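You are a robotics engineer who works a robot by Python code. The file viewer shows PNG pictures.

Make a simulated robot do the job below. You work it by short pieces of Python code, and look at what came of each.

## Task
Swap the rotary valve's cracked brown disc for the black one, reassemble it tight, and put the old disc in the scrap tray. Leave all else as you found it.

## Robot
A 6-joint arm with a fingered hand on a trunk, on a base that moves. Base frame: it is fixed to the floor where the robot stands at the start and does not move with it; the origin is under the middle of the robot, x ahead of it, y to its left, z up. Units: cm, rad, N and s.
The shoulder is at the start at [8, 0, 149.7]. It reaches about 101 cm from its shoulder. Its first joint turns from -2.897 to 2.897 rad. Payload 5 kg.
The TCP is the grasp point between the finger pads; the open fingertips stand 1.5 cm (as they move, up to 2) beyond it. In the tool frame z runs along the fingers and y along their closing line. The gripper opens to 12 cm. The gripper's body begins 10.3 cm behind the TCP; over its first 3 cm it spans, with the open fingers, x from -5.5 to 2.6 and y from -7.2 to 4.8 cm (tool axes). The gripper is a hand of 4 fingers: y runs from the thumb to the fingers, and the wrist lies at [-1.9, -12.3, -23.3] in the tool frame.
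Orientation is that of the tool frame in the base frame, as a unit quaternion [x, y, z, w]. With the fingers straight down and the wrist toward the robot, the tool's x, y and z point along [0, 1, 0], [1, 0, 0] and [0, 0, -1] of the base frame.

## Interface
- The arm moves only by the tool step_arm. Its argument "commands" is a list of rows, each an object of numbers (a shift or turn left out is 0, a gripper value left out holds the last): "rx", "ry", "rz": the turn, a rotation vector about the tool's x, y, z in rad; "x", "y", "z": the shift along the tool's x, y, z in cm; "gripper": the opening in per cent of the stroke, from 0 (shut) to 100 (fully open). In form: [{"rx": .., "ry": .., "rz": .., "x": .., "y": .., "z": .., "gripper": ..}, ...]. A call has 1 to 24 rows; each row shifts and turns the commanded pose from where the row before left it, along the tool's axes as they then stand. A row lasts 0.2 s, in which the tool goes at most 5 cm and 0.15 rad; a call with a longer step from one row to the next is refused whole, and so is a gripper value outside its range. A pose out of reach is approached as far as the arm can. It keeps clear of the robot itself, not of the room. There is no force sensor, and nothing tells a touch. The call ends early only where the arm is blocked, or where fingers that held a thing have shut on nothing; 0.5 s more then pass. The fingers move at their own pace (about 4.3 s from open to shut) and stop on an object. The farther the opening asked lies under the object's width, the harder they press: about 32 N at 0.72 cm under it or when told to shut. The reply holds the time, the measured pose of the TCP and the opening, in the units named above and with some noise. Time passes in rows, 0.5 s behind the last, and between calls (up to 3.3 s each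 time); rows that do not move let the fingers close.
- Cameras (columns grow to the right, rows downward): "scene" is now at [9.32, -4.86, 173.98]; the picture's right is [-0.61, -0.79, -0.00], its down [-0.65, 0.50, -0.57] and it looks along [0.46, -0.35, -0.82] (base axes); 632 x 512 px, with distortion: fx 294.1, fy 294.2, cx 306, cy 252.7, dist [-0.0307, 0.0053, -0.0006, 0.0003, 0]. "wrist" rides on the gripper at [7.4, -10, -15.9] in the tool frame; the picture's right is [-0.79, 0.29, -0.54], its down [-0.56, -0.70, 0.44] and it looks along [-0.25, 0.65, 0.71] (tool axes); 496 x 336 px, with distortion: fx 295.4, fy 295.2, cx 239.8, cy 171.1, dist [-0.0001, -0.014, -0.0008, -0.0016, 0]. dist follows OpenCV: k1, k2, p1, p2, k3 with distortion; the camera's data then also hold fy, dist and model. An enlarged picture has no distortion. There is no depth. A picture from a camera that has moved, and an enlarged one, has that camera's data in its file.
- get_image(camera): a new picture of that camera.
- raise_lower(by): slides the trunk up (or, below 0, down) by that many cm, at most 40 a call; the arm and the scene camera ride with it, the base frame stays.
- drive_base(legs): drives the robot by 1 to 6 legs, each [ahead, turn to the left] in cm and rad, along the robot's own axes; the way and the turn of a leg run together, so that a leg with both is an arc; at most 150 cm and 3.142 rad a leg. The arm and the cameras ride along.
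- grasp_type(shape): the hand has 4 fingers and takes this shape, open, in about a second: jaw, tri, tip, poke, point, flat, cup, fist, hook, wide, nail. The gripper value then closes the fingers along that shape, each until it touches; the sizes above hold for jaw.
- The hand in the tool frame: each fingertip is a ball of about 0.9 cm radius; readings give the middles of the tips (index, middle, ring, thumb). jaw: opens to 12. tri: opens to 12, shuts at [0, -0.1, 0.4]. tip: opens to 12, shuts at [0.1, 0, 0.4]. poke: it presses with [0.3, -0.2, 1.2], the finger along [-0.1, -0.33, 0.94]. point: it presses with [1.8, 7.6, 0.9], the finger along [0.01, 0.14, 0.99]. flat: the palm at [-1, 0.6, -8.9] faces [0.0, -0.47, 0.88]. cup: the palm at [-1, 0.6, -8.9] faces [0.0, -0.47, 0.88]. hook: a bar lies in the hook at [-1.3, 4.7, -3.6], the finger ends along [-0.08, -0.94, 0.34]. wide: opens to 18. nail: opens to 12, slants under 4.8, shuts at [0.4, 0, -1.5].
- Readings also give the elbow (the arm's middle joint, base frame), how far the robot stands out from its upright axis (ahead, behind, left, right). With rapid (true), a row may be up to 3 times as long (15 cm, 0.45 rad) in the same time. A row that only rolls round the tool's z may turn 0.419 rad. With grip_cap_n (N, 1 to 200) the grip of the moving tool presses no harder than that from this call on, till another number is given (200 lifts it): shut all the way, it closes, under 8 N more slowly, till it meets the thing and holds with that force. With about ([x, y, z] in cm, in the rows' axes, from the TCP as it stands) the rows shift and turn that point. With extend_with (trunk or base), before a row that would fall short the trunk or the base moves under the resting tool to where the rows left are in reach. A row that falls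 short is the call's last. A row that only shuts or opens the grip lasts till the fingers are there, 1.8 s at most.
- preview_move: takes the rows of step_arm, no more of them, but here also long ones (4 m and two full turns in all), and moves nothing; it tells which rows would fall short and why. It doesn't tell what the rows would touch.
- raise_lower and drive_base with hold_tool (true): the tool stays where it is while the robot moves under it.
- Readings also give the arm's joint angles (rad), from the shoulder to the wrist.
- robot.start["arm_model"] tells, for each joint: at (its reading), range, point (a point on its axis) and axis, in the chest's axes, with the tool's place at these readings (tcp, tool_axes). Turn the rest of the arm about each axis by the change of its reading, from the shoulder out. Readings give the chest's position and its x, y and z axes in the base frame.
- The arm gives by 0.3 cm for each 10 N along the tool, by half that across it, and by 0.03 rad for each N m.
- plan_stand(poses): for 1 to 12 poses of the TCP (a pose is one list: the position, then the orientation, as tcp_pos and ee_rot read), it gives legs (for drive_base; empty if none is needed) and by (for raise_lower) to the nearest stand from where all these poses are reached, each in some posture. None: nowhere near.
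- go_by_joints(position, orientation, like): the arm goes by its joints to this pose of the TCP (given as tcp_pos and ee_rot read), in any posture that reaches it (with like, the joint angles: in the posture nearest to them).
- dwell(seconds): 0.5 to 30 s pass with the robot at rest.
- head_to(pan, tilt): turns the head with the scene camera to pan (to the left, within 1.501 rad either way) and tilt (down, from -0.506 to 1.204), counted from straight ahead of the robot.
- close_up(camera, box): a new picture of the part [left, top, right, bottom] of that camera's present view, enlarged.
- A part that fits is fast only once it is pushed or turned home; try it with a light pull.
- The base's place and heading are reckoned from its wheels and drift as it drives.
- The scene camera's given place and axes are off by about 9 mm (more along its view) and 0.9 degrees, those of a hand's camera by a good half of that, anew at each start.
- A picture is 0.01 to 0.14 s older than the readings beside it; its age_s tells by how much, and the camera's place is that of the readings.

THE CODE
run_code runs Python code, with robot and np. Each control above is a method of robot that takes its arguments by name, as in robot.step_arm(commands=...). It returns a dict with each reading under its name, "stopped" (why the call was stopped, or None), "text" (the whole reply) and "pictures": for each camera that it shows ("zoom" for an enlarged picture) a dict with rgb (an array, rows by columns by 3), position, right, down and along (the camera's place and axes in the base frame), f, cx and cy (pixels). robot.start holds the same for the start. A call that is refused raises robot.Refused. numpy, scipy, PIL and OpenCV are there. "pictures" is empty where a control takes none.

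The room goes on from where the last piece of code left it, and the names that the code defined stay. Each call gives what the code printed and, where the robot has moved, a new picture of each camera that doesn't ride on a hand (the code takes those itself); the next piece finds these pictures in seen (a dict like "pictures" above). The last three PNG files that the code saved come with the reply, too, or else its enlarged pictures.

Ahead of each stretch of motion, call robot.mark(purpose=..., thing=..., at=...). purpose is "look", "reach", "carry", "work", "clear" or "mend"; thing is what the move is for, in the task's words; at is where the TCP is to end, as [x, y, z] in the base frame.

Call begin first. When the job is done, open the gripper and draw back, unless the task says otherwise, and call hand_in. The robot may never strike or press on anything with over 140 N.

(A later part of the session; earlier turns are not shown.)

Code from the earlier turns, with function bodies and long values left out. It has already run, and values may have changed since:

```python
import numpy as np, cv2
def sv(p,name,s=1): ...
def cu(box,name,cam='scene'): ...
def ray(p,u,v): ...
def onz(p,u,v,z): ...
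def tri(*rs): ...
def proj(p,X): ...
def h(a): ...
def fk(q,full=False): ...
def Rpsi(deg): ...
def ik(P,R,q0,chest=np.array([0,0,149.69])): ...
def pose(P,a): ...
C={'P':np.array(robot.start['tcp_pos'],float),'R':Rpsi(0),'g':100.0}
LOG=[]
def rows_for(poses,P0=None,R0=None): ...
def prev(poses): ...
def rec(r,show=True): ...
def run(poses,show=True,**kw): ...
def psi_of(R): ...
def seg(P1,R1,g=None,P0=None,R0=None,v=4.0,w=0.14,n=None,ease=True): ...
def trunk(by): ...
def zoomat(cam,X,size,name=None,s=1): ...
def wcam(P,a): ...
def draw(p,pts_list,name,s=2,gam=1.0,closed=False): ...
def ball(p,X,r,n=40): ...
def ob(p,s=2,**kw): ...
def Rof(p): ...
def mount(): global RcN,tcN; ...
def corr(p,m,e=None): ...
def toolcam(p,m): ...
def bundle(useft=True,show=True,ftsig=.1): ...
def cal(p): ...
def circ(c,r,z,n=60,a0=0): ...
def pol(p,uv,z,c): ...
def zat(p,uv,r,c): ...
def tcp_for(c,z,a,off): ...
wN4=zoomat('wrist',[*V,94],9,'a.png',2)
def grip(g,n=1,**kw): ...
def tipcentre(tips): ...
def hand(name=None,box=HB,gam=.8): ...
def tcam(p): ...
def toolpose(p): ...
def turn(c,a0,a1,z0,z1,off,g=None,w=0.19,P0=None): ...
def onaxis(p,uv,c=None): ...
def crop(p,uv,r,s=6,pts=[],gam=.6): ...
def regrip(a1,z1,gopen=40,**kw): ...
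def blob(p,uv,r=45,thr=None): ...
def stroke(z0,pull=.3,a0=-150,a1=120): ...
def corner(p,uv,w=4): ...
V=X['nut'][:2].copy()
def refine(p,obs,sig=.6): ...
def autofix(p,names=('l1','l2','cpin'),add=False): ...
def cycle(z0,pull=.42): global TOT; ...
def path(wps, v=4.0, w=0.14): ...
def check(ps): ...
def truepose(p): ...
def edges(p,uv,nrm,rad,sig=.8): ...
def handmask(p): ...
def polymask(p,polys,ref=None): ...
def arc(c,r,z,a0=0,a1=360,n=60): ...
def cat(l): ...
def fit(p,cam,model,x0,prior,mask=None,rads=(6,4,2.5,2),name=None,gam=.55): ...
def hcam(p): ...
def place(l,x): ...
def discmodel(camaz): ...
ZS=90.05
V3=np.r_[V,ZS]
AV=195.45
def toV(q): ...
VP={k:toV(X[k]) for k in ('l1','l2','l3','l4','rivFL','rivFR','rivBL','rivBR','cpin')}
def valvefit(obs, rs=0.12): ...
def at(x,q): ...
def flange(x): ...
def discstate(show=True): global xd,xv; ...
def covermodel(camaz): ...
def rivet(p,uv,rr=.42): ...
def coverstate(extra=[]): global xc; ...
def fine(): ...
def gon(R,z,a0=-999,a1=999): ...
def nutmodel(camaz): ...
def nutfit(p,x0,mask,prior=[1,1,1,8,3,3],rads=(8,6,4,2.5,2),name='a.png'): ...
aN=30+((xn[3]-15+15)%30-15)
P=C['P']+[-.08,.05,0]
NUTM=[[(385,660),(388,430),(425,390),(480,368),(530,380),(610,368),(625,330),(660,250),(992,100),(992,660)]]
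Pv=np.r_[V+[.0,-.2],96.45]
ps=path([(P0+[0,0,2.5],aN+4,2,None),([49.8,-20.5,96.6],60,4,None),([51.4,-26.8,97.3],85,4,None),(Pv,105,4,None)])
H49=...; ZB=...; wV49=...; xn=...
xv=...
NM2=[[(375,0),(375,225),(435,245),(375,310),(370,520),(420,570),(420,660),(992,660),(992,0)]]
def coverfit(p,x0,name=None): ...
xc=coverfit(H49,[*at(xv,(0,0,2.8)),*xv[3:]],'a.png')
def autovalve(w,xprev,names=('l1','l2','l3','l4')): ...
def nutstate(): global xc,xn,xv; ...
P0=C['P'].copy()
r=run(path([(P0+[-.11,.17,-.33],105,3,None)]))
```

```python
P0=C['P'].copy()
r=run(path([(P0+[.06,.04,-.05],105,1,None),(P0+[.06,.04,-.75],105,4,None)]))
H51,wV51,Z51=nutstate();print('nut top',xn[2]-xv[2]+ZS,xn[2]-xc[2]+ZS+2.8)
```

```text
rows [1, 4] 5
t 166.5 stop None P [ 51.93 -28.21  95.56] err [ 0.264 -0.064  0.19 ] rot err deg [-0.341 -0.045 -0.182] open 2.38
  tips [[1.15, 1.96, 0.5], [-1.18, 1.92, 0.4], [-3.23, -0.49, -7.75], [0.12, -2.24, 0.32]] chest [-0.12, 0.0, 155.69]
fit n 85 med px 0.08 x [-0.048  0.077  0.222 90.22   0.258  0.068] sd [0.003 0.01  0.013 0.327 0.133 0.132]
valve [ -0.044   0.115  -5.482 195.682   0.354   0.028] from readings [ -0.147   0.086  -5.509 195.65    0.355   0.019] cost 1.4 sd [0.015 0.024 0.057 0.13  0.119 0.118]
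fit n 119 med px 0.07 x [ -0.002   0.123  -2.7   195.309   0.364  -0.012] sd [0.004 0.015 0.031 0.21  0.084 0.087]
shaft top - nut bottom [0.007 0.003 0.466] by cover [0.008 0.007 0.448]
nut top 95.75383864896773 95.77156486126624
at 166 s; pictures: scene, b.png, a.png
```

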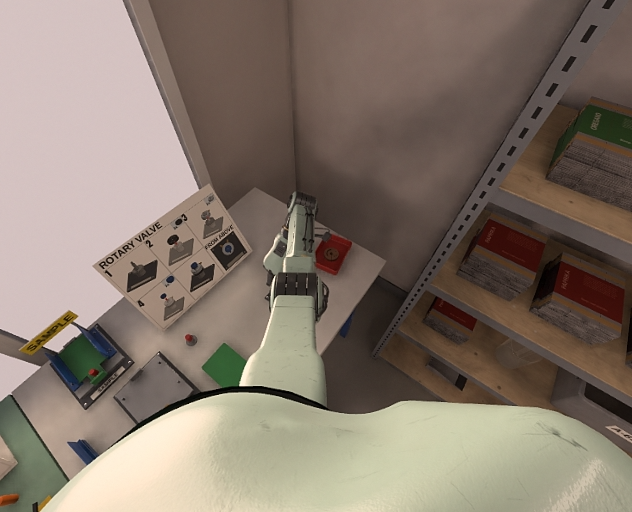

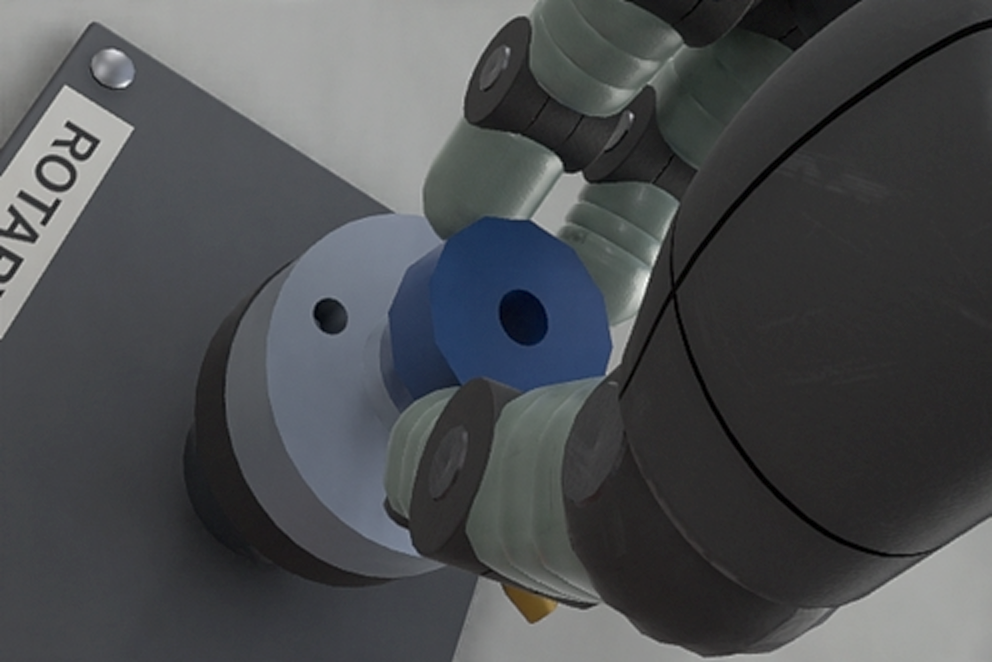

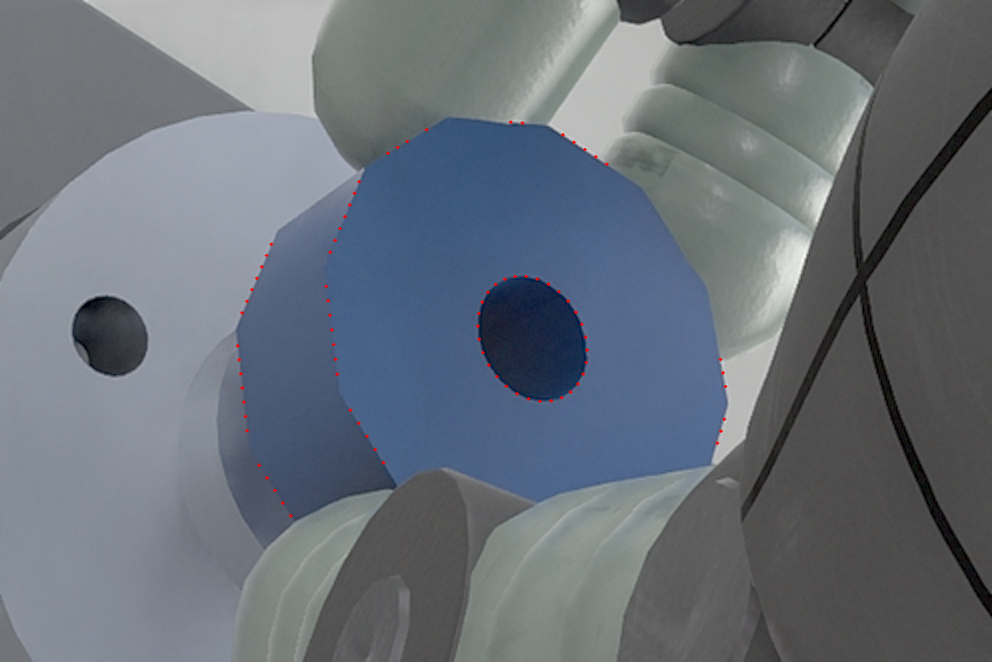

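```python
Vc=np.array([51.62,-28.08]);offN=np.array([.04,.06]);z0=C['P'][2]
ps=turn(Vc,105,-150,z0,z0-.14,offN,w=.2)
if check(ps):
    robot.mark(purpose='work',thing='blue nut of the rotary valve (screw down)',at=ps[-1][0].tolist())
    r=run(ps);DOWN=255
    def nutheight(yaw0=None):
        global xn,xc
        Hh=hand('b.png');Z=hand(None,ZB);a=psi_of(C['R']);L=LOG[-1]
        c=onz(hcam(Hh),*h(blob(Hh,(520,320),60)),.18)
        best=None
        xn=nutfit(Z,[*c,a-15 if yaw0 is None else yaw0,.3,0],polymask(Z,NUTM,H49)|handmask(Z),[1,1,.3,8,.3,.3])
        az=np.radians(np.array([50.5,-19.5]));P=(L['P']+toolpose(Hh)[0])/2;cam=hcam(Hh)
        m=polymask(Hh,NM2)
        for t in az:
            for rr in np.arange(2.8,4.4,.2):
                u,v=proj(cam,np.r_[xn[:2]+rr*np.array([np.cos(t),np.sin(t)]),ZS+2-P[2]])[0];cv2.circle(m,(int(u),int(v)),22,1,-1)
        xc=fit(Hh,cam,covermodel(a+143.5-AV),[xn[0]+.04,xn[1]+.02,ZS+2.8-P[2],AV,xn[4],xn[5]],np.array([.3,.3,.1,2,.2,.2]),m,rads=(10,6,3,2),name='c.png')
        X_,e=tri(ray(cam,*proj(cam,xn[:3])[0]),(xc[:3]-[.043,.022,0],at(xc,(0,0,1))-xc[:3]))
        print('nut top: by size',round(xn[2]-xc[2]+ZS+2.8,3),'by axis',round(X_[2]-xc[2]+ZS+2.8,3),'by count',round(95.76-DOWN/360*.125,3),'lag deg',round(xn[3]-(a-15),1))
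        return Hh,Z
    H52,Z52=nutheight()
```

```text
every row is in reach
would fall short: row 1, 2, 3 (row 1: joint 6 at its end (1 is at the shoulder); short by 0.1 cm and 1.484 rad; another posture of the arm reaches the last pose; with extend_with the robot looks for a place from which the rows are in reach)
at 166 s; pictures: scene
```

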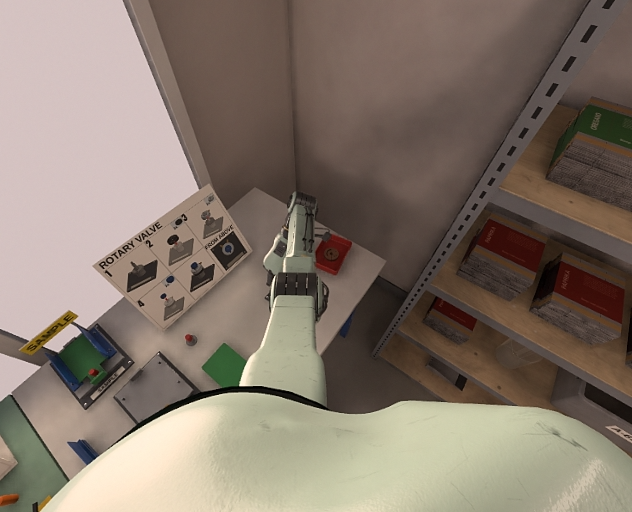

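```python
def check(ps):
    t=robot.preview_move(commands=rows_for(ps[:24]))['text'].split('\n')[0];print(len(ps),t);return 'every row' in t
def nutheight(yaw0=None):
    global xn,xc
    Hh=hand('b.png');Z=hand(None,ZB);a=psi_of(C['R']);L=LOG[-1]
    c=onz(hcam(Hh),*h(blob(Hh,(520,320),60)),.18)
    xn=nutfit(Z,[*c,a-15 if yaw0 is None else yaw0,.3,0],polymask(Z,NUTM,H49)|handmask(Z),[1,1,.3,8,.3,.3])
    az=np.radians(np.array([50.5,-19.5]));P=(L['P']+toolpose(Hh)[0])/2;cam=hcam(Hh)
    m=polymask(Hh,NM2)
    for t in az:
        for rr in np.arange(2.8,4.4,.2):
            u,v=proj(cam,np.r_[xn[:2]+rr*np.array([np.cos(t),np.sin(t)]),ZS+2-P[2]])[0];cv2.circle(m,(int(u),int(v)),22,1,-1)
    xc=fit(Hh,cam,covermodel(a+143.5-AV),[xn[0]+.04,xn[1]+.02,ZS+2.8-P[2],AV,xn[4],xn[5]],np.array([.3,.3,.1,2,.2,.2]),m,rads=(10,6,3,2),name='b.png')
    X_,e=tri(ray(cam,*proj(cam,xn[:3])[0]),(xc[:3]-[.043,.022,0],at(xc,(0,0,1))-xc[:3]))
    print('nut top: by size',round(xn[2]-xc[2]+ZS+2.8,3),'by axis',round(X_[2]-xc[2]+ZS+2.8,3),'by count',round(95.76-DOWN/360*.125,3),'lag deg',round(xn[3]-(a-15),1))
    return Hh,Z
if check(ps):
    robot.mark(purpose='work',thing='blue nut of the rotary valve (screw down)',at=ps[-1][0].tolist())
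    r=run(ps);DOWN=255
    H52,Z52=nutheight()
```

```text
24 every row is in reach
t 171.7 stop None P [ 51.75 -28.19  95.45] err [ 0.098 -0.175  0.22 ] rot err deg [-0.626 -0.168 -0.257] open 2.33
  tips [[1.08, 1.99, 0.49], [-1.21, 2.02, 0.45], [-3.23, -0.49, -7.75], [-0.01, -2.12, 0.34]] chest [-0.14, -0.03, 155.69]
fit n 79 med px 0.1 x [  -0.096   -0.065    0.254 -163.413    0.584    0.116] sd [0.01  0.001 0.013 0.347 0.133 0.107]
fit n 66 med px 0.08 x [ -0.067  -0.027  -2.556 195.451   0.673   0.163] sd [0.023 0.004 0.046 2.    0.158 0.141]
nut top: by size 95.66 by axis 95.653 by count 95.671 lag deg 1.6
at 172 s; pictures: scene, a.png, b.png
```

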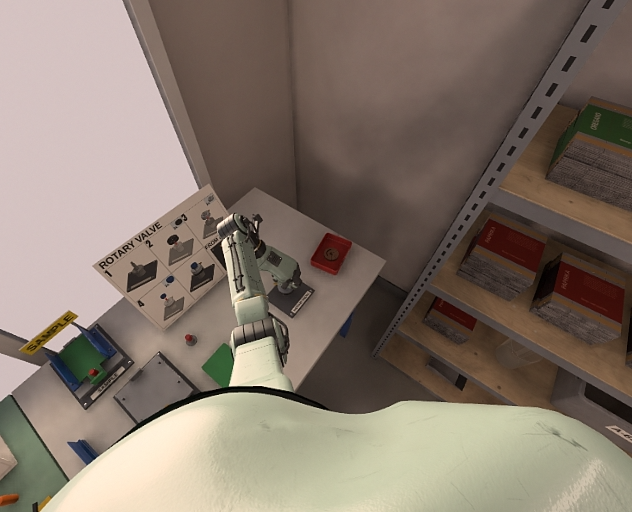

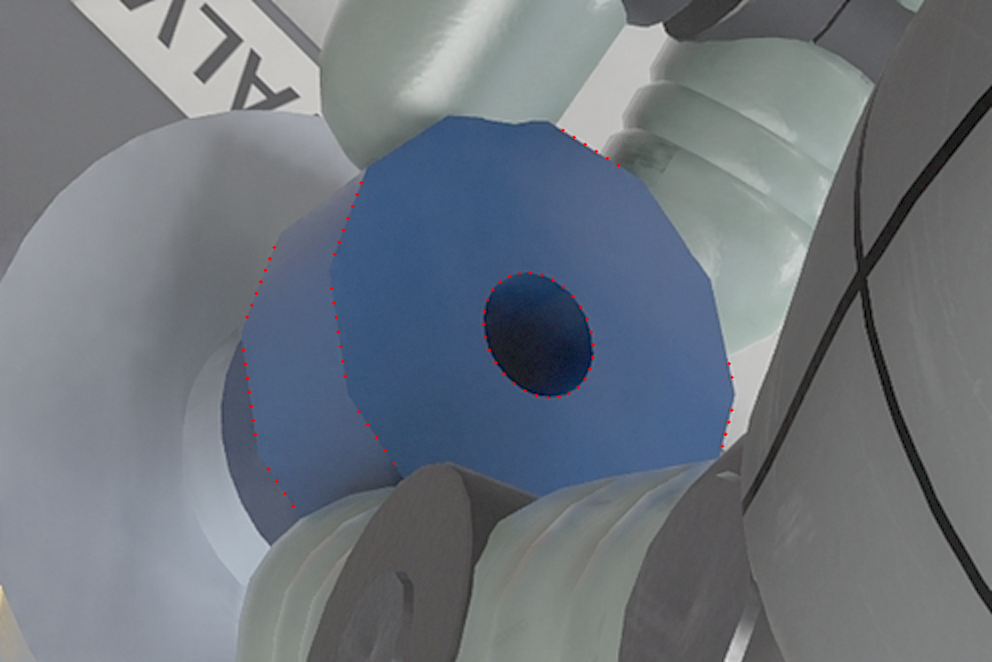

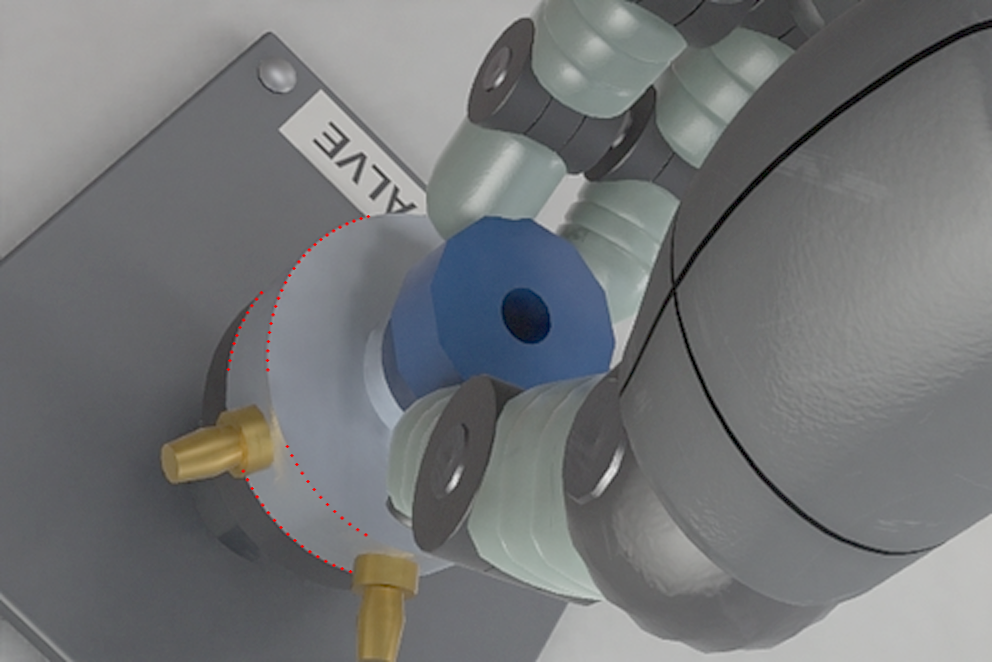

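```python
offN=np.array([0,.07])
def regrip(a1,z1,gopen=40,**kw):
    a0=psi_of(C['R']);z0=C['P'][2]
    ps=[(C['P'],C['R'],gopen)]+turn(Vc,a0,a1,z0,z1,offN,w=.28)
    ps+=[(ps[-1][0],ps[-1][1],0)]
    return run(ps,**kw)
def down(a0=120,a1=-150,cap=24,w=.21):
    global DOWN
    z0=95.76-DOWN/360*.125-.2
    robot.mark(purpose='work',thing='blue nut of the rotary valve (screw down)',at=[*V,z0-.1])
    r=regrip(a0,z0,show=False,grip_cap_n=cap);print('grip',r['tcp_pos'],r['opening']);assert 1.6<r['opening']<3
    r=run(turn(Vc,a0,a1,z0,z0-(a0-a1)/360*.125-.04,offN,w=w));DOWN+=a0-a1
    return nutheight()
H53,Z53=down()
if abs(xn[2]-xc[2]+ZS+2.8-(95.76-DOWN/360*.125))<.06: H54,Z54=down()
```

```text
grip [51.78, -28.16, 95.49] 2.36
t 184.4 stop None P [ 51.79 -28.04  95.23] err [ 0.109  0.005 -0.108] rot err deg [-0.867  0.103 -0.571] open 2.15
  tips [[1.19, 1.94, 0.48], [-1.06, 1.86, 0.49], [-3.3, -0.41, -7.79], [0.04, -2.14, 0.29]] chest [-0.08, 0.04, 155.72]
fit n 77 med px 0.09 x [  -0.062   -0.091    0.25  -162.138    0.785   -0.173] sd [0.01  0.002 0.014 0.367 0.135 0.109]
fit n 65 med px 0.08 x [ -0.014  -0.044  -2.455 195.449   0.891  -0.086] sd [0.023 0.004 0.047 2.    0.159 0.141]
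nut top: by size 95.555 by axis 95.556 by count 95.578 lag deg 2.9
grip [51.81, -28.19, 95.26] 2.31
t 197.0 stop None P [ 51.78 -28.12  95.13] err [ 0.099 -0.075 -0.114] rot err deg [-0.554  0.187 -0.67 ] open 2.14
  tips [[1.11, 1.9, 0.53], [-1.04, 1.91, 0.55], [-3.29, -0.51, -7.77], [-0.06, -2.21, 0.33]] chest [-0.04, -0.02, 155.79]
fit n 76 med px 0.07 x [  -0.055   -0.059    0.369 -162.997    0.426   -0.355] sd [0.011 0.001 0.015 0.357 0.142 0.111]
fit n 67 med px 0.08 x [  0.005  -0.032  -2.242 195.451   0.448  -0.332] sd [0.023 0.004 0.047 2.    0.157 0.14 ]
nut top: by size 95.461 by axis 95.465 by count 95.484 lag deg 2.0
at 197 s; pictures: scene, a.png, b.png
```

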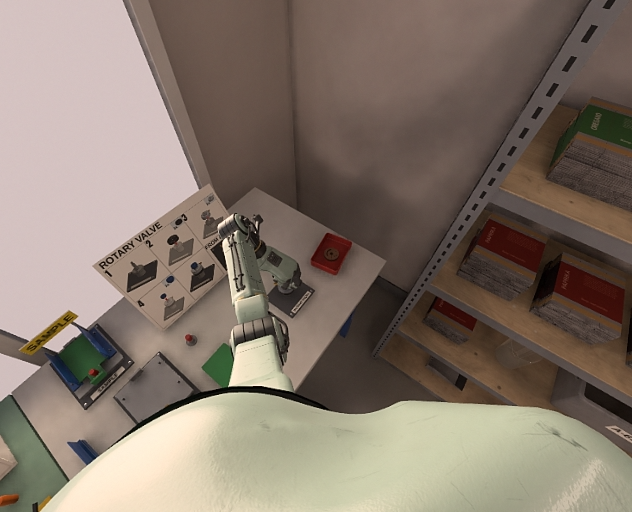

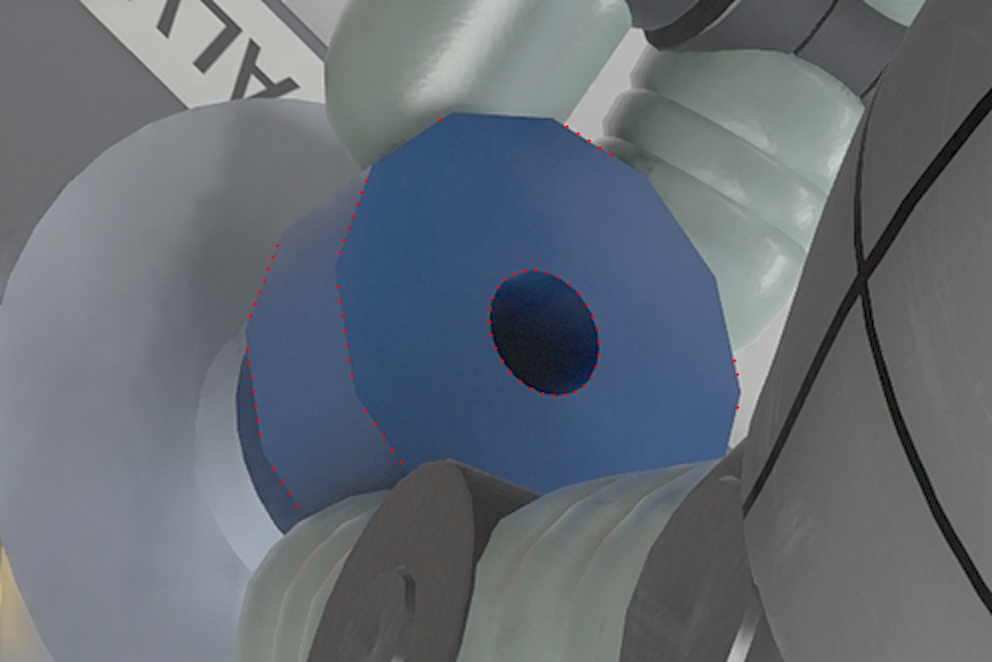

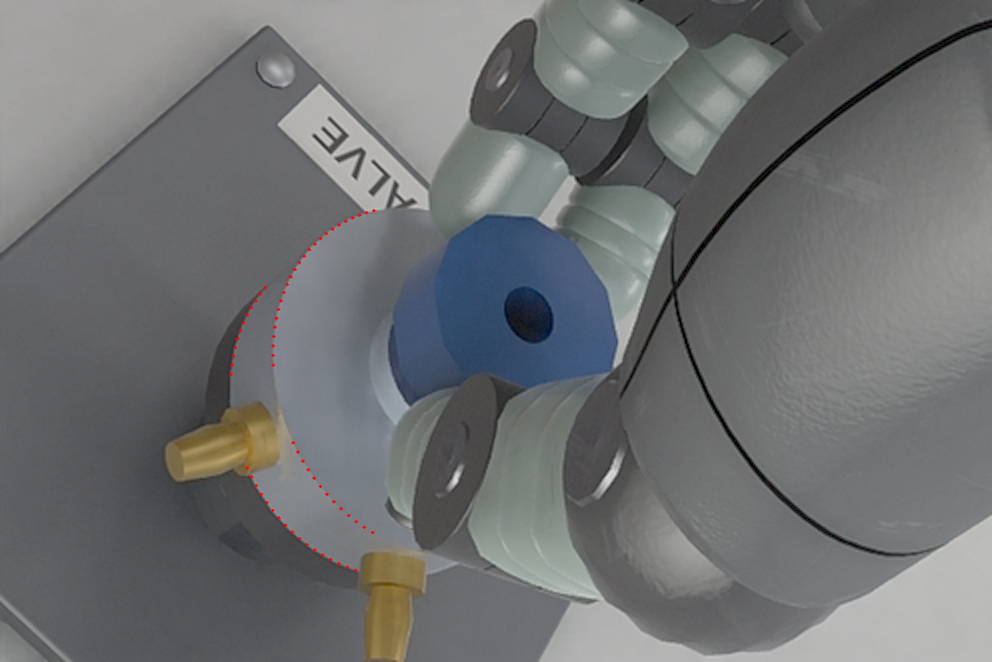

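```python
c=onz(hcam(wN4),*h((541,266)),.15);x1=nutfit(wN4,[*c,-135,0,0],polymask(wN4,[[(360,660),(365,470),(470,395),(520,405),(610,375),(645,350),(992,100),(992,660)]]),[1,1,.3,8,.3,.3],name=None)
x2=fit(wN4,hcam(wN4),covermodel(-120+143.5-AV),[x1[0],x1[1],x1[2]-2.4,AV,x1[4],x1[5]],np.array([.3,.3,.2,2,.2,.2]),polymask(wN4,[[(490,0),(490,150),(385,250),(385,420),(350,480),(360,660),(992,660),(992,0)],[(140,230),(285,230),(285,330),(140,330)],[(230,500),(290,435),(355,470),(300,580)]]),rads=(10,6,3,2));print('tight at first',x1[2]-x2[2]+ZS+2.8)
def down(a0=120,a1=-150,cap=24,w=.21):
    global DOWN
    z0=95.74-DOWN/360*.125-.08
    robot.mark(purpose='work',thing='blue nut of the rotary valve (screw down)',at=[*V,z0-.1])
    r=regrip(a0,z0,show=False,grip_cap_n=cap);print('grip',r['tcp_pos'],r['opening']);assert 1.5<r['opening']<3
    r=run(turn(Vc,a0,a1,z0,z0-(a0-a1)/360*.125-.02,offN,w=w));DOWN+=a0-a1
    return nutheight()
H55,Z55=down()
if abs(xn[2]-xc[2]+ZS+2.8-(95.74-DOWN/360*.125))<.05: H56,Z56=down()
```

```text
fit n 140 med px 0.05 x [   0.027    0.042    0.18  -134.587    0.073   -0.328] sd [0.011 0.006 0.017 0.437 0.165 0.142]
fit n 55 med px 0.08 x [  0.021   0.039  -2.232 195.451   0.072  -0.248] sd [0.016 0.014 0.038 2.    0.166 0.145]
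tight at first 95.2620113353448
grip [51.82, -28.26, 95.1] 2.29
t 209.7 stop None P [ 51.88 -28.12  94.94] err [ 0.199 -0.075 -0.33 ] rot err deg [-0.966  0.161 -0.513] open 2.18
  tips [[1.1, 1.82, 0.41], [-1.11, 1.86, 0.52], [-3.33, -0.41, -7.81], [0.13, -2.25, 0.25]] chest [-0.04, -0.02, 155.68]
fit n 73 med px 0.09 x [  -0.065   -0.006    0.374 -163.63     0.542   -0.134] sd [0.012 0.001 0.015 0.386 0.149 0.116]
fit n 67 med px 0.05 x [ -0.021   0.03   -2.159 195.449   0.652  -0.094] sd [0.024 0.004 0.048 2.    0.157 0.141]
nut top: by size 95.383 by axis 95.379 by count 95.39 lag deg 1.4
grip [51.68, -28.3, 95.12] 2.42
t 222.4 stop None P [ 51.91 -28.25  95.07] err [ 0.229 -0.205 -0.106] rot err deg [-0.783 -0.21  -0.67 ] open 2.16
  tips [[1.09, 1.77, 0.38], [-1.08, 2.02, 0.58], [-3.31, -0.55, -7.77], [-0.04, -2.23, 0.36]] chest [0.18, 0.02, 155.66]
fit n 68 med px 0.1 x [  -0.122    0.098    0.261 -162.445    0.704    0.127] sd [0.013 0.002 0.017 0.388 0.15  0.123]
fit n 64 med px 0.07 x [ -0.098   0.138  -2.182 195.45    0.794   0.161] sd [0.025 0.003 0.049 2.    0.159 0.143]
nut top: by size 95.293 by axis 95.28 by count 95.296 lag deg 2.6
at 222 s; pictures: scene, a.png, b.png
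```

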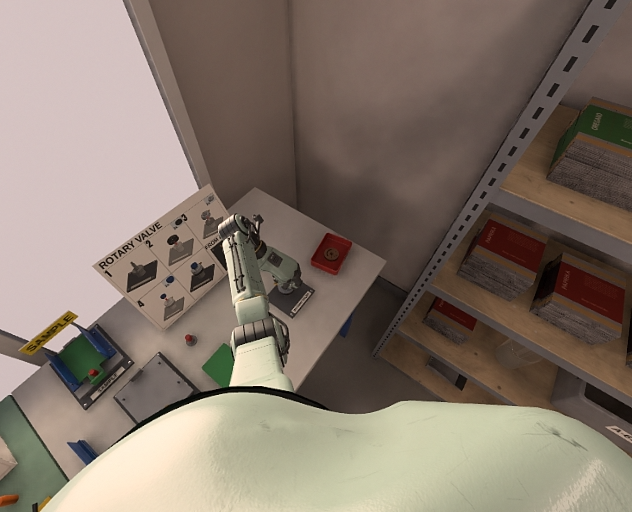

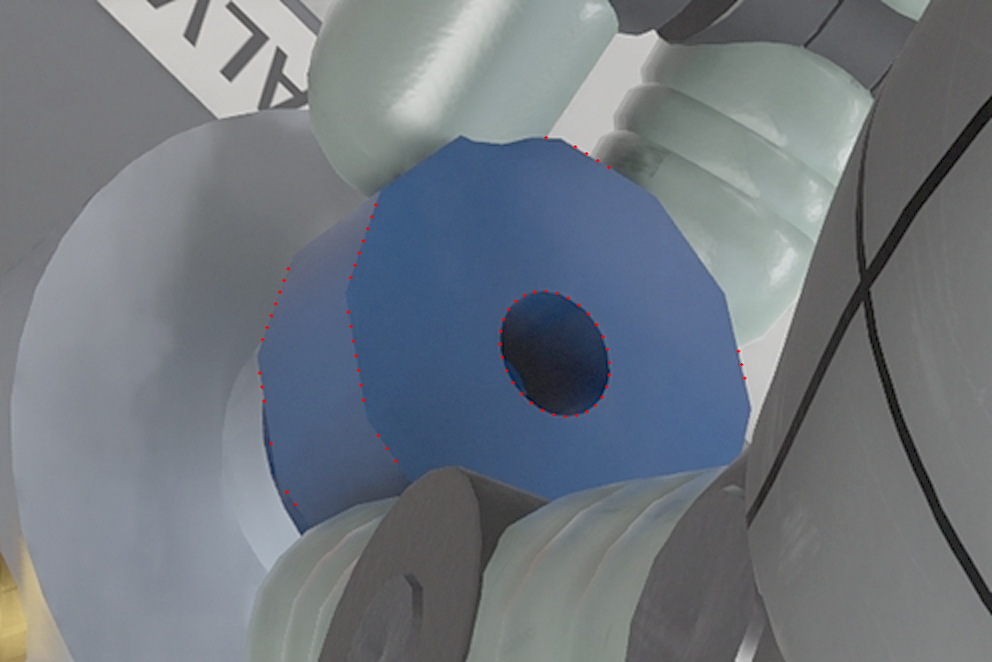

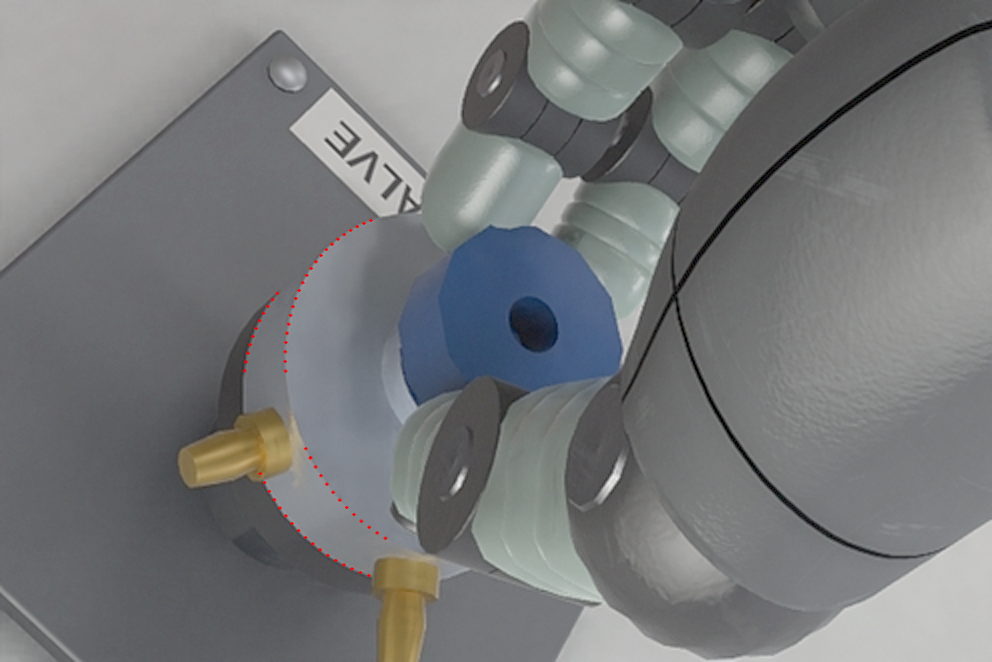

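```python
H57,Z57=down(30,-72,cap=200,w=.17)
```

```text
grip [51.73, -28.27, 95.25] 2.29
t 231.9 stop None P [ 51.66 -28.    95.07] err [ 0.062  0.013 -0.071] rot err deg [-0.399 -0.411 -0.621] open 2.06
  tips [[1.27, 1.99, 0.55], [-1.2, 1.92, 0.39], [-3.26, -0.49, -7.77], [0.16, -2.08, 0.22]] chest [-0.06, 0.03, 155.71]
fit n 80 med px 0.08 x [  0.077  -0.162   0.113 -86.613   0.442   0.162] sd [0.003 0.012 0.016 0.352 0.122 0.127]
fit n 60 med px 0.08 x [  0.11   -0.172  -2.334 195.45    0.393   0.18 ] sd [0.007 0.026 0.054 2.    0.153 0.149]
nut top: by size 95.296 by axis 95.237 by count 95.261 lag deg 0.4
at 232 s; pictures: scene, a.png, b.png
```

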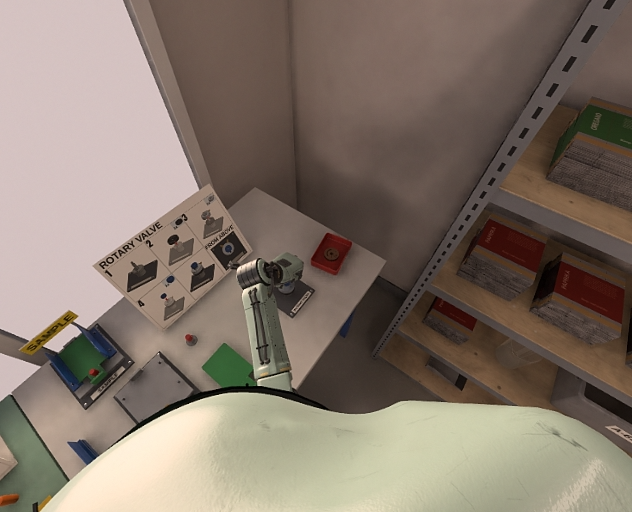

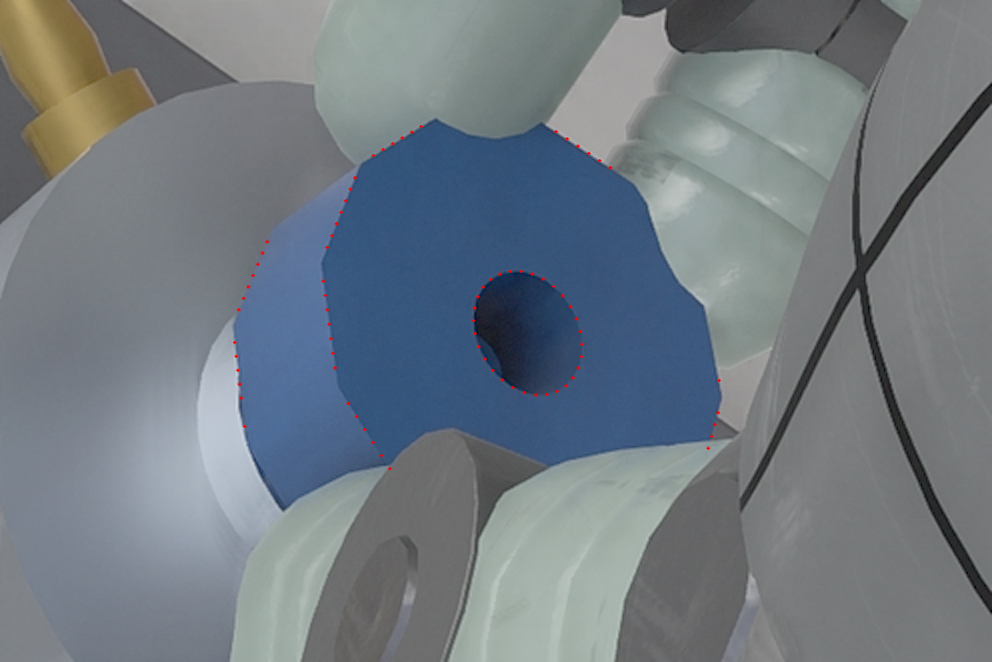

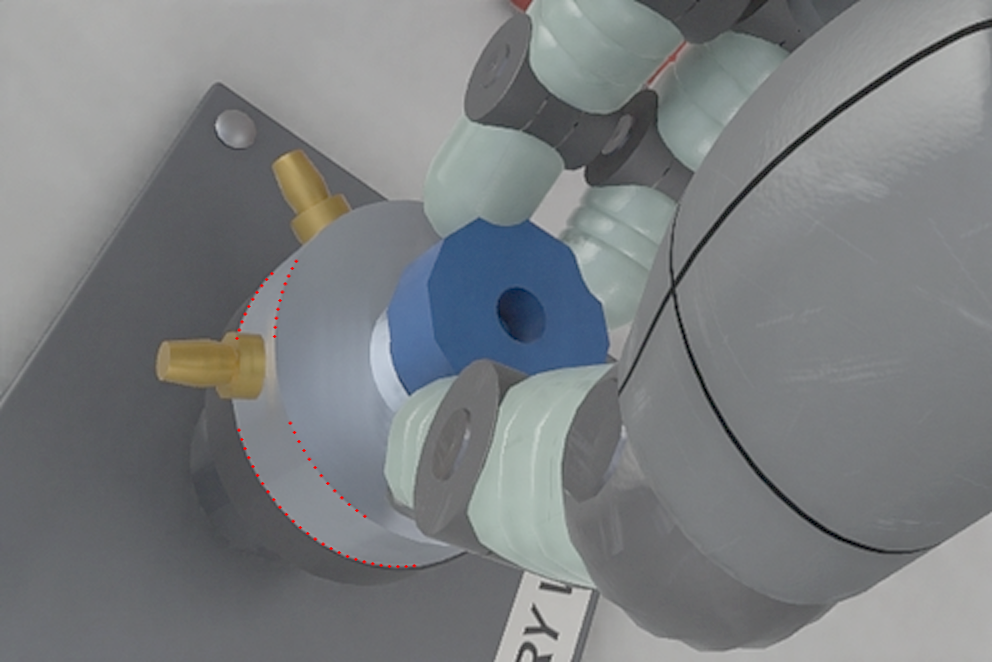

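```python
def tighten(d):
    global DOWN
    a=psi_of(C['R']);z=C['P'][2];y0=xn[3]
    r=run(turn(Vc,a,a-d,z,z-d/360*.125,offN,w=.11));DOWN+=d
    Z=hand(None,ZB);m=polymask(Z,NUTM,H49)|handmask(Z)
    c=onz(hcam(Z),*h(blob(Z,(530,335),150)),.12)
    xs=[nutfit(Z,[*c,y0-f*d,.4,.1],m,[1,1,.3,12,.3,.3],rads=(10,8,6,4,2.5,2),name=None) for f in (1,.5,0)]
    print('nut turned',[round(y0-x[3],1) for x in xs],'of',d)
    return nutheight(xs[1][3])
robot.mark(purpose='work',thing='blue nut of the rotary valve (tighten)',at=C['P'].tolist())
H58,Z58=tighten(18)
```

```text
t 233.2 stop None P [ 51.72 -28.11  95.23] err [ 0.1   -0.1    0.095] rot err deg [-0.458 -0.458 -0.573] open 2.06
  tips [[1.25, 1.84, 0.4], [-1.2, 1.92, 0.39], [-3.26, -0.49, -7.77], [-0.05, -2.13, 0.24]] chest [-0.06, 0.05, 155.71]
fit n 73 med px 0.07 x [   0.009   -0.131    0.111 -103.554    0.502    0.303] sd [0.006 0.01  0.015 0.38  0.136 0.113]
fit n 78 med px 0.09 x [   0.011   -0.129    0.114 -103.597    0.458    0.231] sd [0.006 0.01  0.016 0.376 0.134 0.107]
fit n 73 med px 0.06 x [  0.01   -0.13    0.113 -73.568   0.508   0.301] sd [0.006 0.01  0.016 0.379 0.136 0.113]
nut turned [np.float64(16.9), np.float64(17.0), np.float64(-13.0)] of 18
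fit n 72 med px 0.08 x [   0.009   -0.133    0.109 -103.528    0.485    0.284] sd [0.006 0.011 0.016 0.385 0.135 0.115]
fit n 63 med px 0.08 x [  0.03   -0.133  -2.328 195.45    0.468   0.287] sd [0.009 0.016 0.037 2.    0.144 0.145]
nut top: by size 95.287 by axis 95.236 by count 95.255 lag deg 1.5
at 233 s; pictures: scene, a.png, b.png
```

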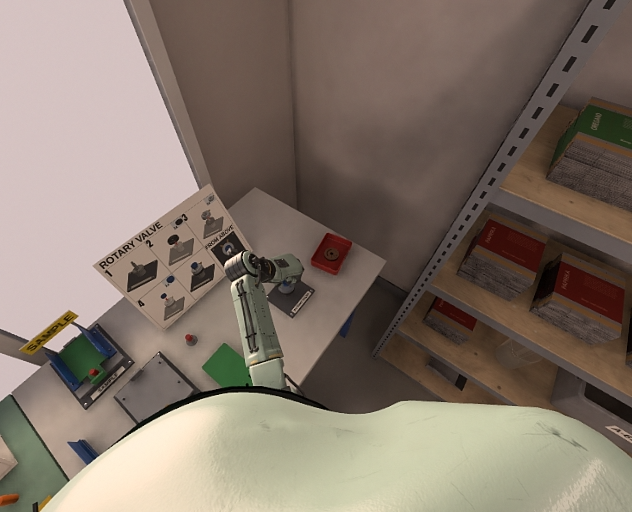

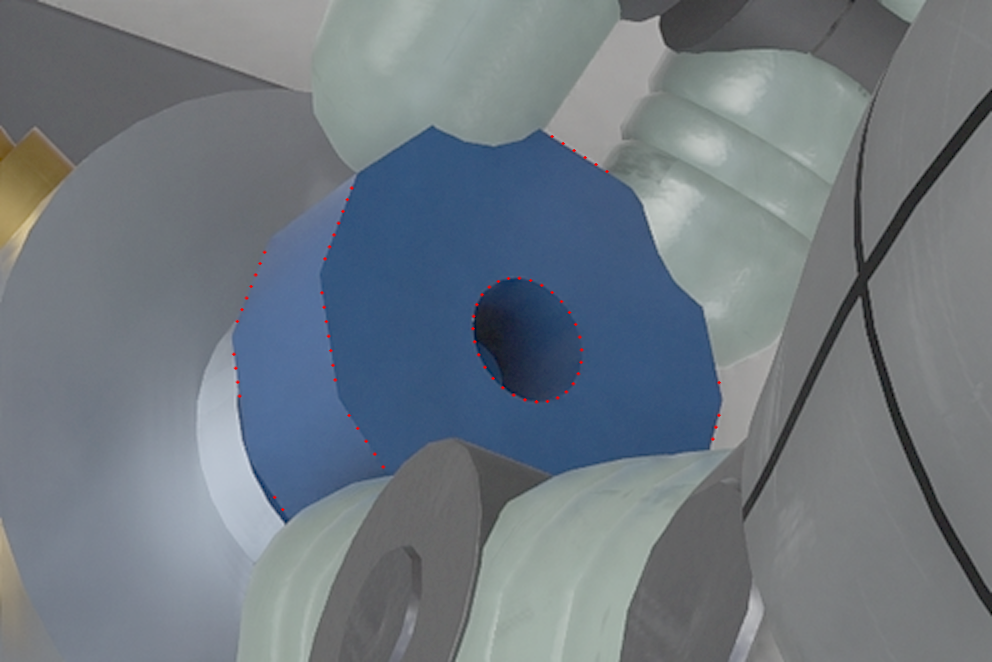

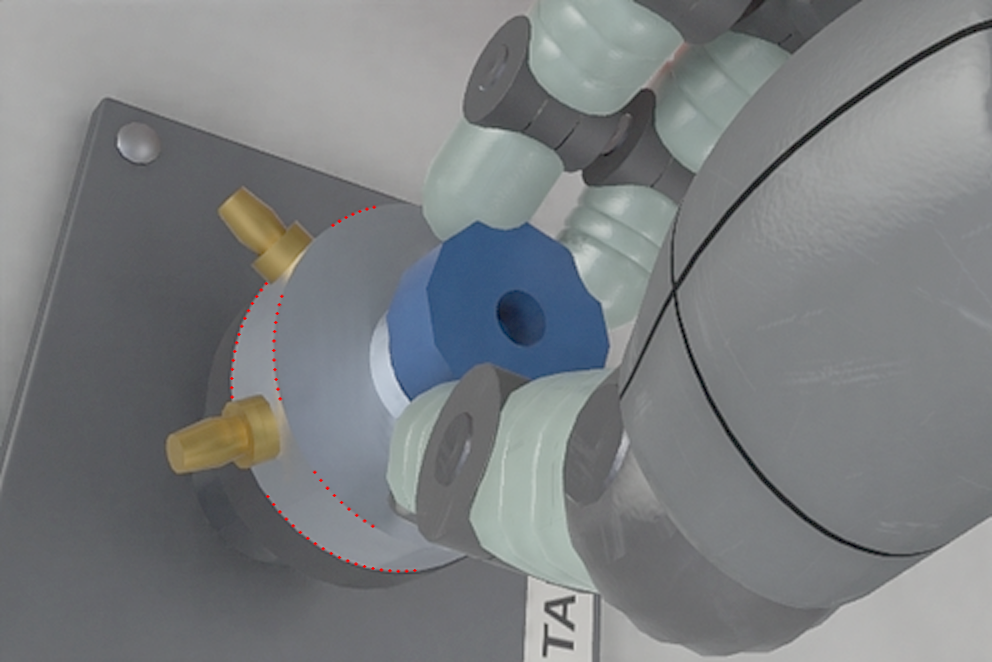

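```python
H59,Z59=tighten(20)
```

```text
t 234.5 stop None P [ 51.79 -28.15  95.14] err [ 0.146 -0.136  0.012] rot err deg [-0.644 -0.352 -0.282] open 2.05
  tips [[1.19, 1.79, 0.38], [-1.2, 1.92, 0.39], [-3.26, -0.49, -7.77], [-0.18, -2.08, 0.33]] chest [-0.01, 0.06, 155.71]
fit n 67 med px 0.09 x [  -0.105   -0.068    0.114 -119.529    0.722    0.199] sd [0.01  0.008 0.016 0.385 0.151 0.108]
fit n 75 med px 0.1 x [  -0.104   -0.067    0.116 -119.405    0.703    0.184] sd [0.009 0.008 0.016 0.35  0.137 0.093]
fit n 68 med px 0.1 x [ -0.105  -0.067   0.114 -89.548   0.717   0.188] sd [0.01  0.008 0.016 0.385 0.151 0.108]
nut turned [np.float64(16.0), np.float64(15.9), np.float64(-14.0)] of 20
fit n 67 med px 0.09 x [  -0.104   -0.066    0.115 -119.495    0.698    0.175] sd [0.01  0.008 0.016 0.386 0.152 0.108]
fit n 56 med px 0.09 x [ -0.07   -0.038  -2.278 195.449   0.687   0.21 ] sd [0.014 0.013 0.037 2.    0.161 0.151]
nut top: by size 95.243 by axis 95.227 by count 95.248 lag deg 5.5
at 234 s; pictures: scene, a.png, b.png
```

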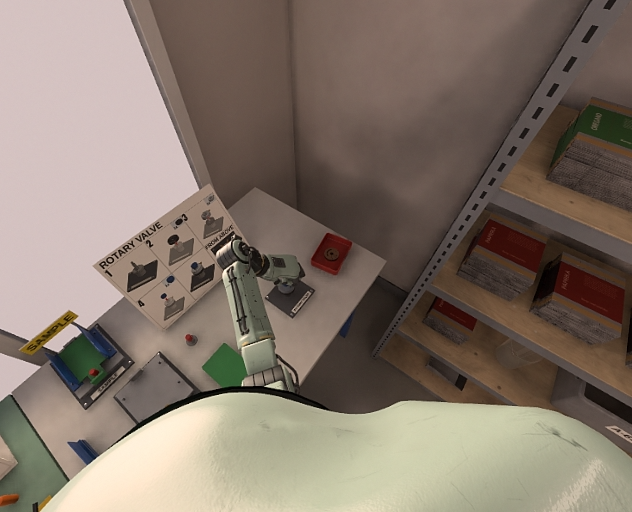

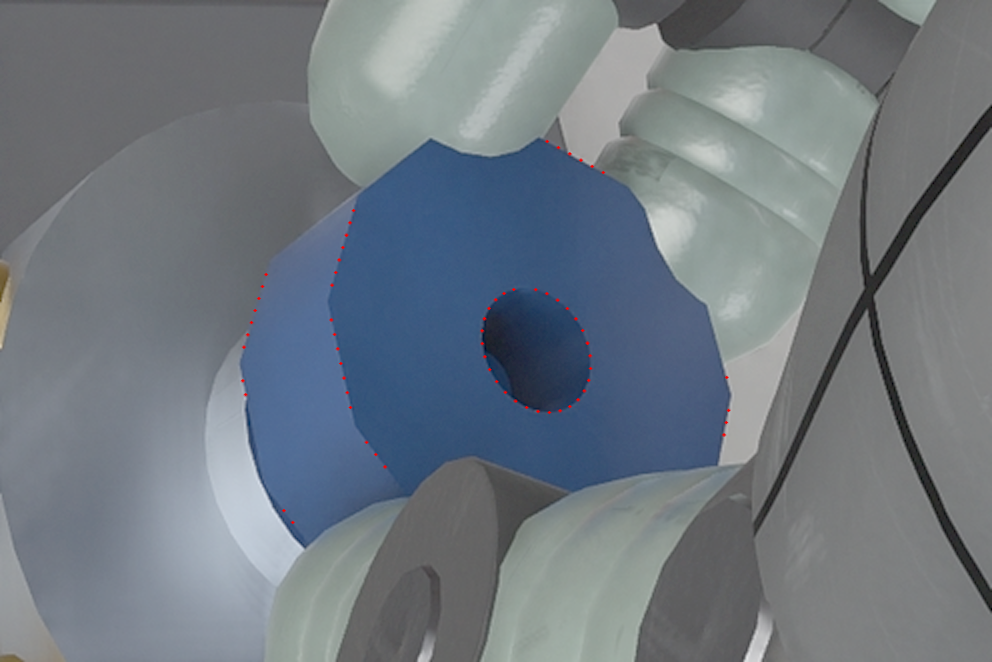

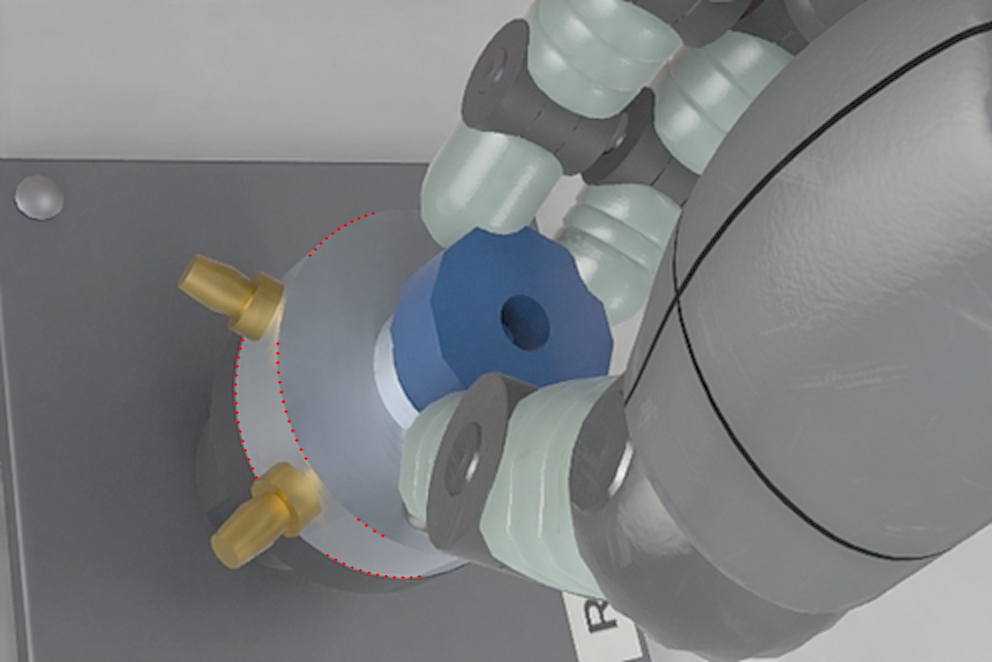

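```python
H60,Z60=tighten(14)
```

```text
t 235.6 stop None P [ 51.79 -28.16  95.13] err [ 0.131 -0.138  0.007] rot err deg [-0.682 -0.271 -0.551] open 2.04
  tips [[1.19, 1.79, 0.38], [-1.2, 1.92, 0.39], [-3.26, -0.49, -7.77], [-0.18, -2.08, 0.33]] chest [-0.02, 0.02, 155.71]
fit n 71 med px 0.08 x [  -0.114   -0.048    0.117 -132.659    0.74     0.176] sd [0.011 0.006 0.016 0.383 0.149 0.106]
fit n 78 med px 0.09 x [  -0.113   -0.048    0.118 -132.559    0.716    0.161] sd [0.011 0.005 0.016 0.351 0.132 0.098]
fit n 78 med px 0.09 x [  -0.113   -0.048    0.118 -132.553    0.716    0.161] sd [0.011 0.005 0.016 0.351 0.132 0.098]
nut turned [np.float64(13.2), np.float64(13.1), np.float64(13.1)] of 14
fit n 71 med px 0.1 x [  -0.114   -0.049    0.117 -132.616    0.713    0.167] sd [0.011 0.006 0.016 0.385 0.15  0.106]
fit n 53 med px 0.1 x [ -0.073  -0.018  -2.257 195.45    0.74    0.264] sd [0.018 0.011 0.04  2.    0.177 0.15 ]
nut top: by size 95.224 by axis 95.223 by count 95.243 lag deg 6.4
at 236 s; pictures: scene, a.png, b.png
```

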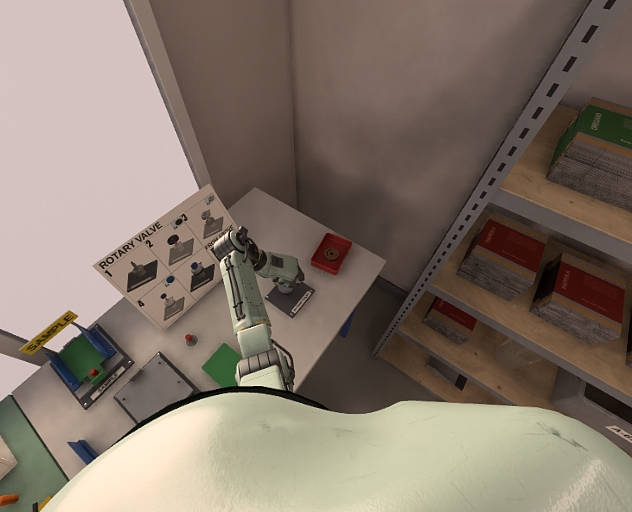

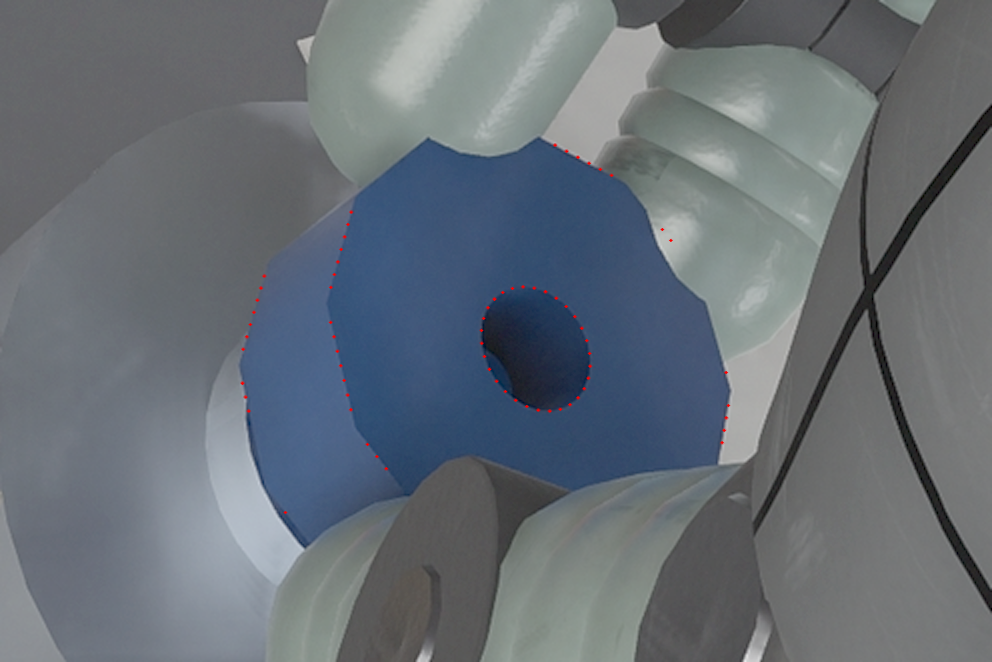

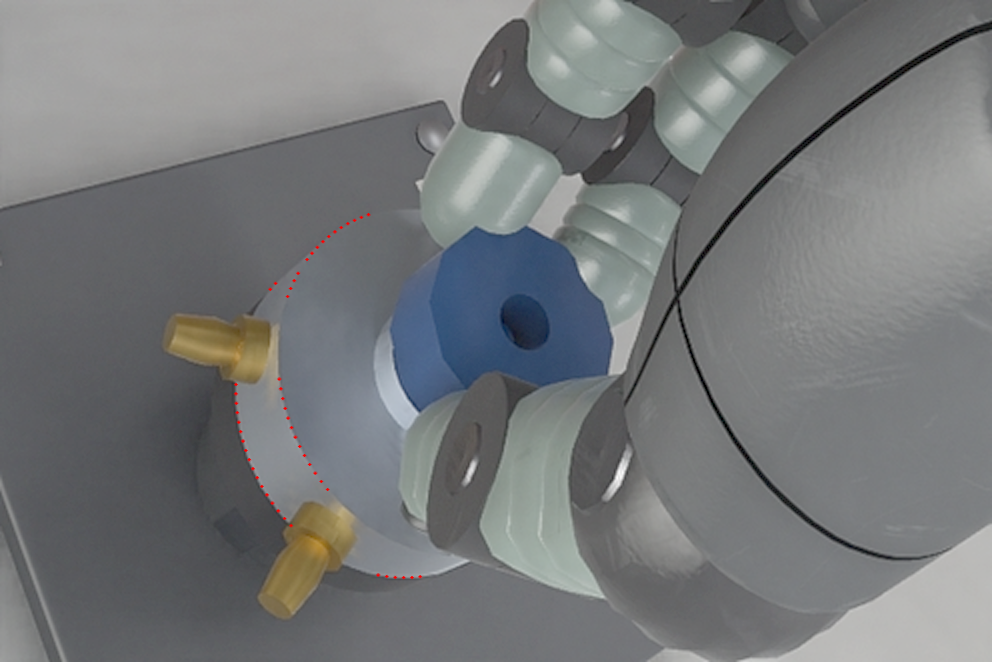

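```python
H61,Z61=tighten(18)
```

```text
t 236.8 stop None P [ 51.8  -28.18  95.13] err [ 0.125 -0.143  0.013] rot err deg [-0.975  0.093 -0.208] open 2.02
  tips [[1.19, 1.79, 0.38], [-1.16, 2.04, 0.31], [-3.26, -0.49, -7.77], [-0.18, -2.08, 0.33]] chest [0.03, -0.05, 155.71]
fit n 70 med px 0.09 x [  -0.125   -0.009    0.119 -148.834    0.848    0.035] sd [0.012 0.002 0.016 0.378 0.148 0.116]
fit n 75 med px 0.08 x [  -0.13    -0.01     0.113 -148.733    0.946    0.063] sd [0.012 0.002 0.015 0.359 0.14  0.115]
fit n 70 med px 0.1 x [  -0.125   -0.009    0.119 -118.851    0.843    0.031] sd [0.012 0.002 0.016 0.378 0.148 0.116]
nut turned [np.float64(16.2), np.float64(16.1), np.float64(-13.8)] of 18
fit n 69 med px 0.1 x [  -0.125   -0.009    0.119 -148.858    0.821    0.023] sd [0.012 0.002 0.016 0.386 0.153 0.117]
fit n 60 med px 0.09 x [ -0.076   0.029  -2.251 195.45    0.936   0.109] sd [0.027 0.007 0.054 2.    0.162 0.144]
nut top: by size 95.22 by axis 95.229 by count 95.237 lag deg 8.1
at 237 s; pictures: scene, a.png, b.png
```

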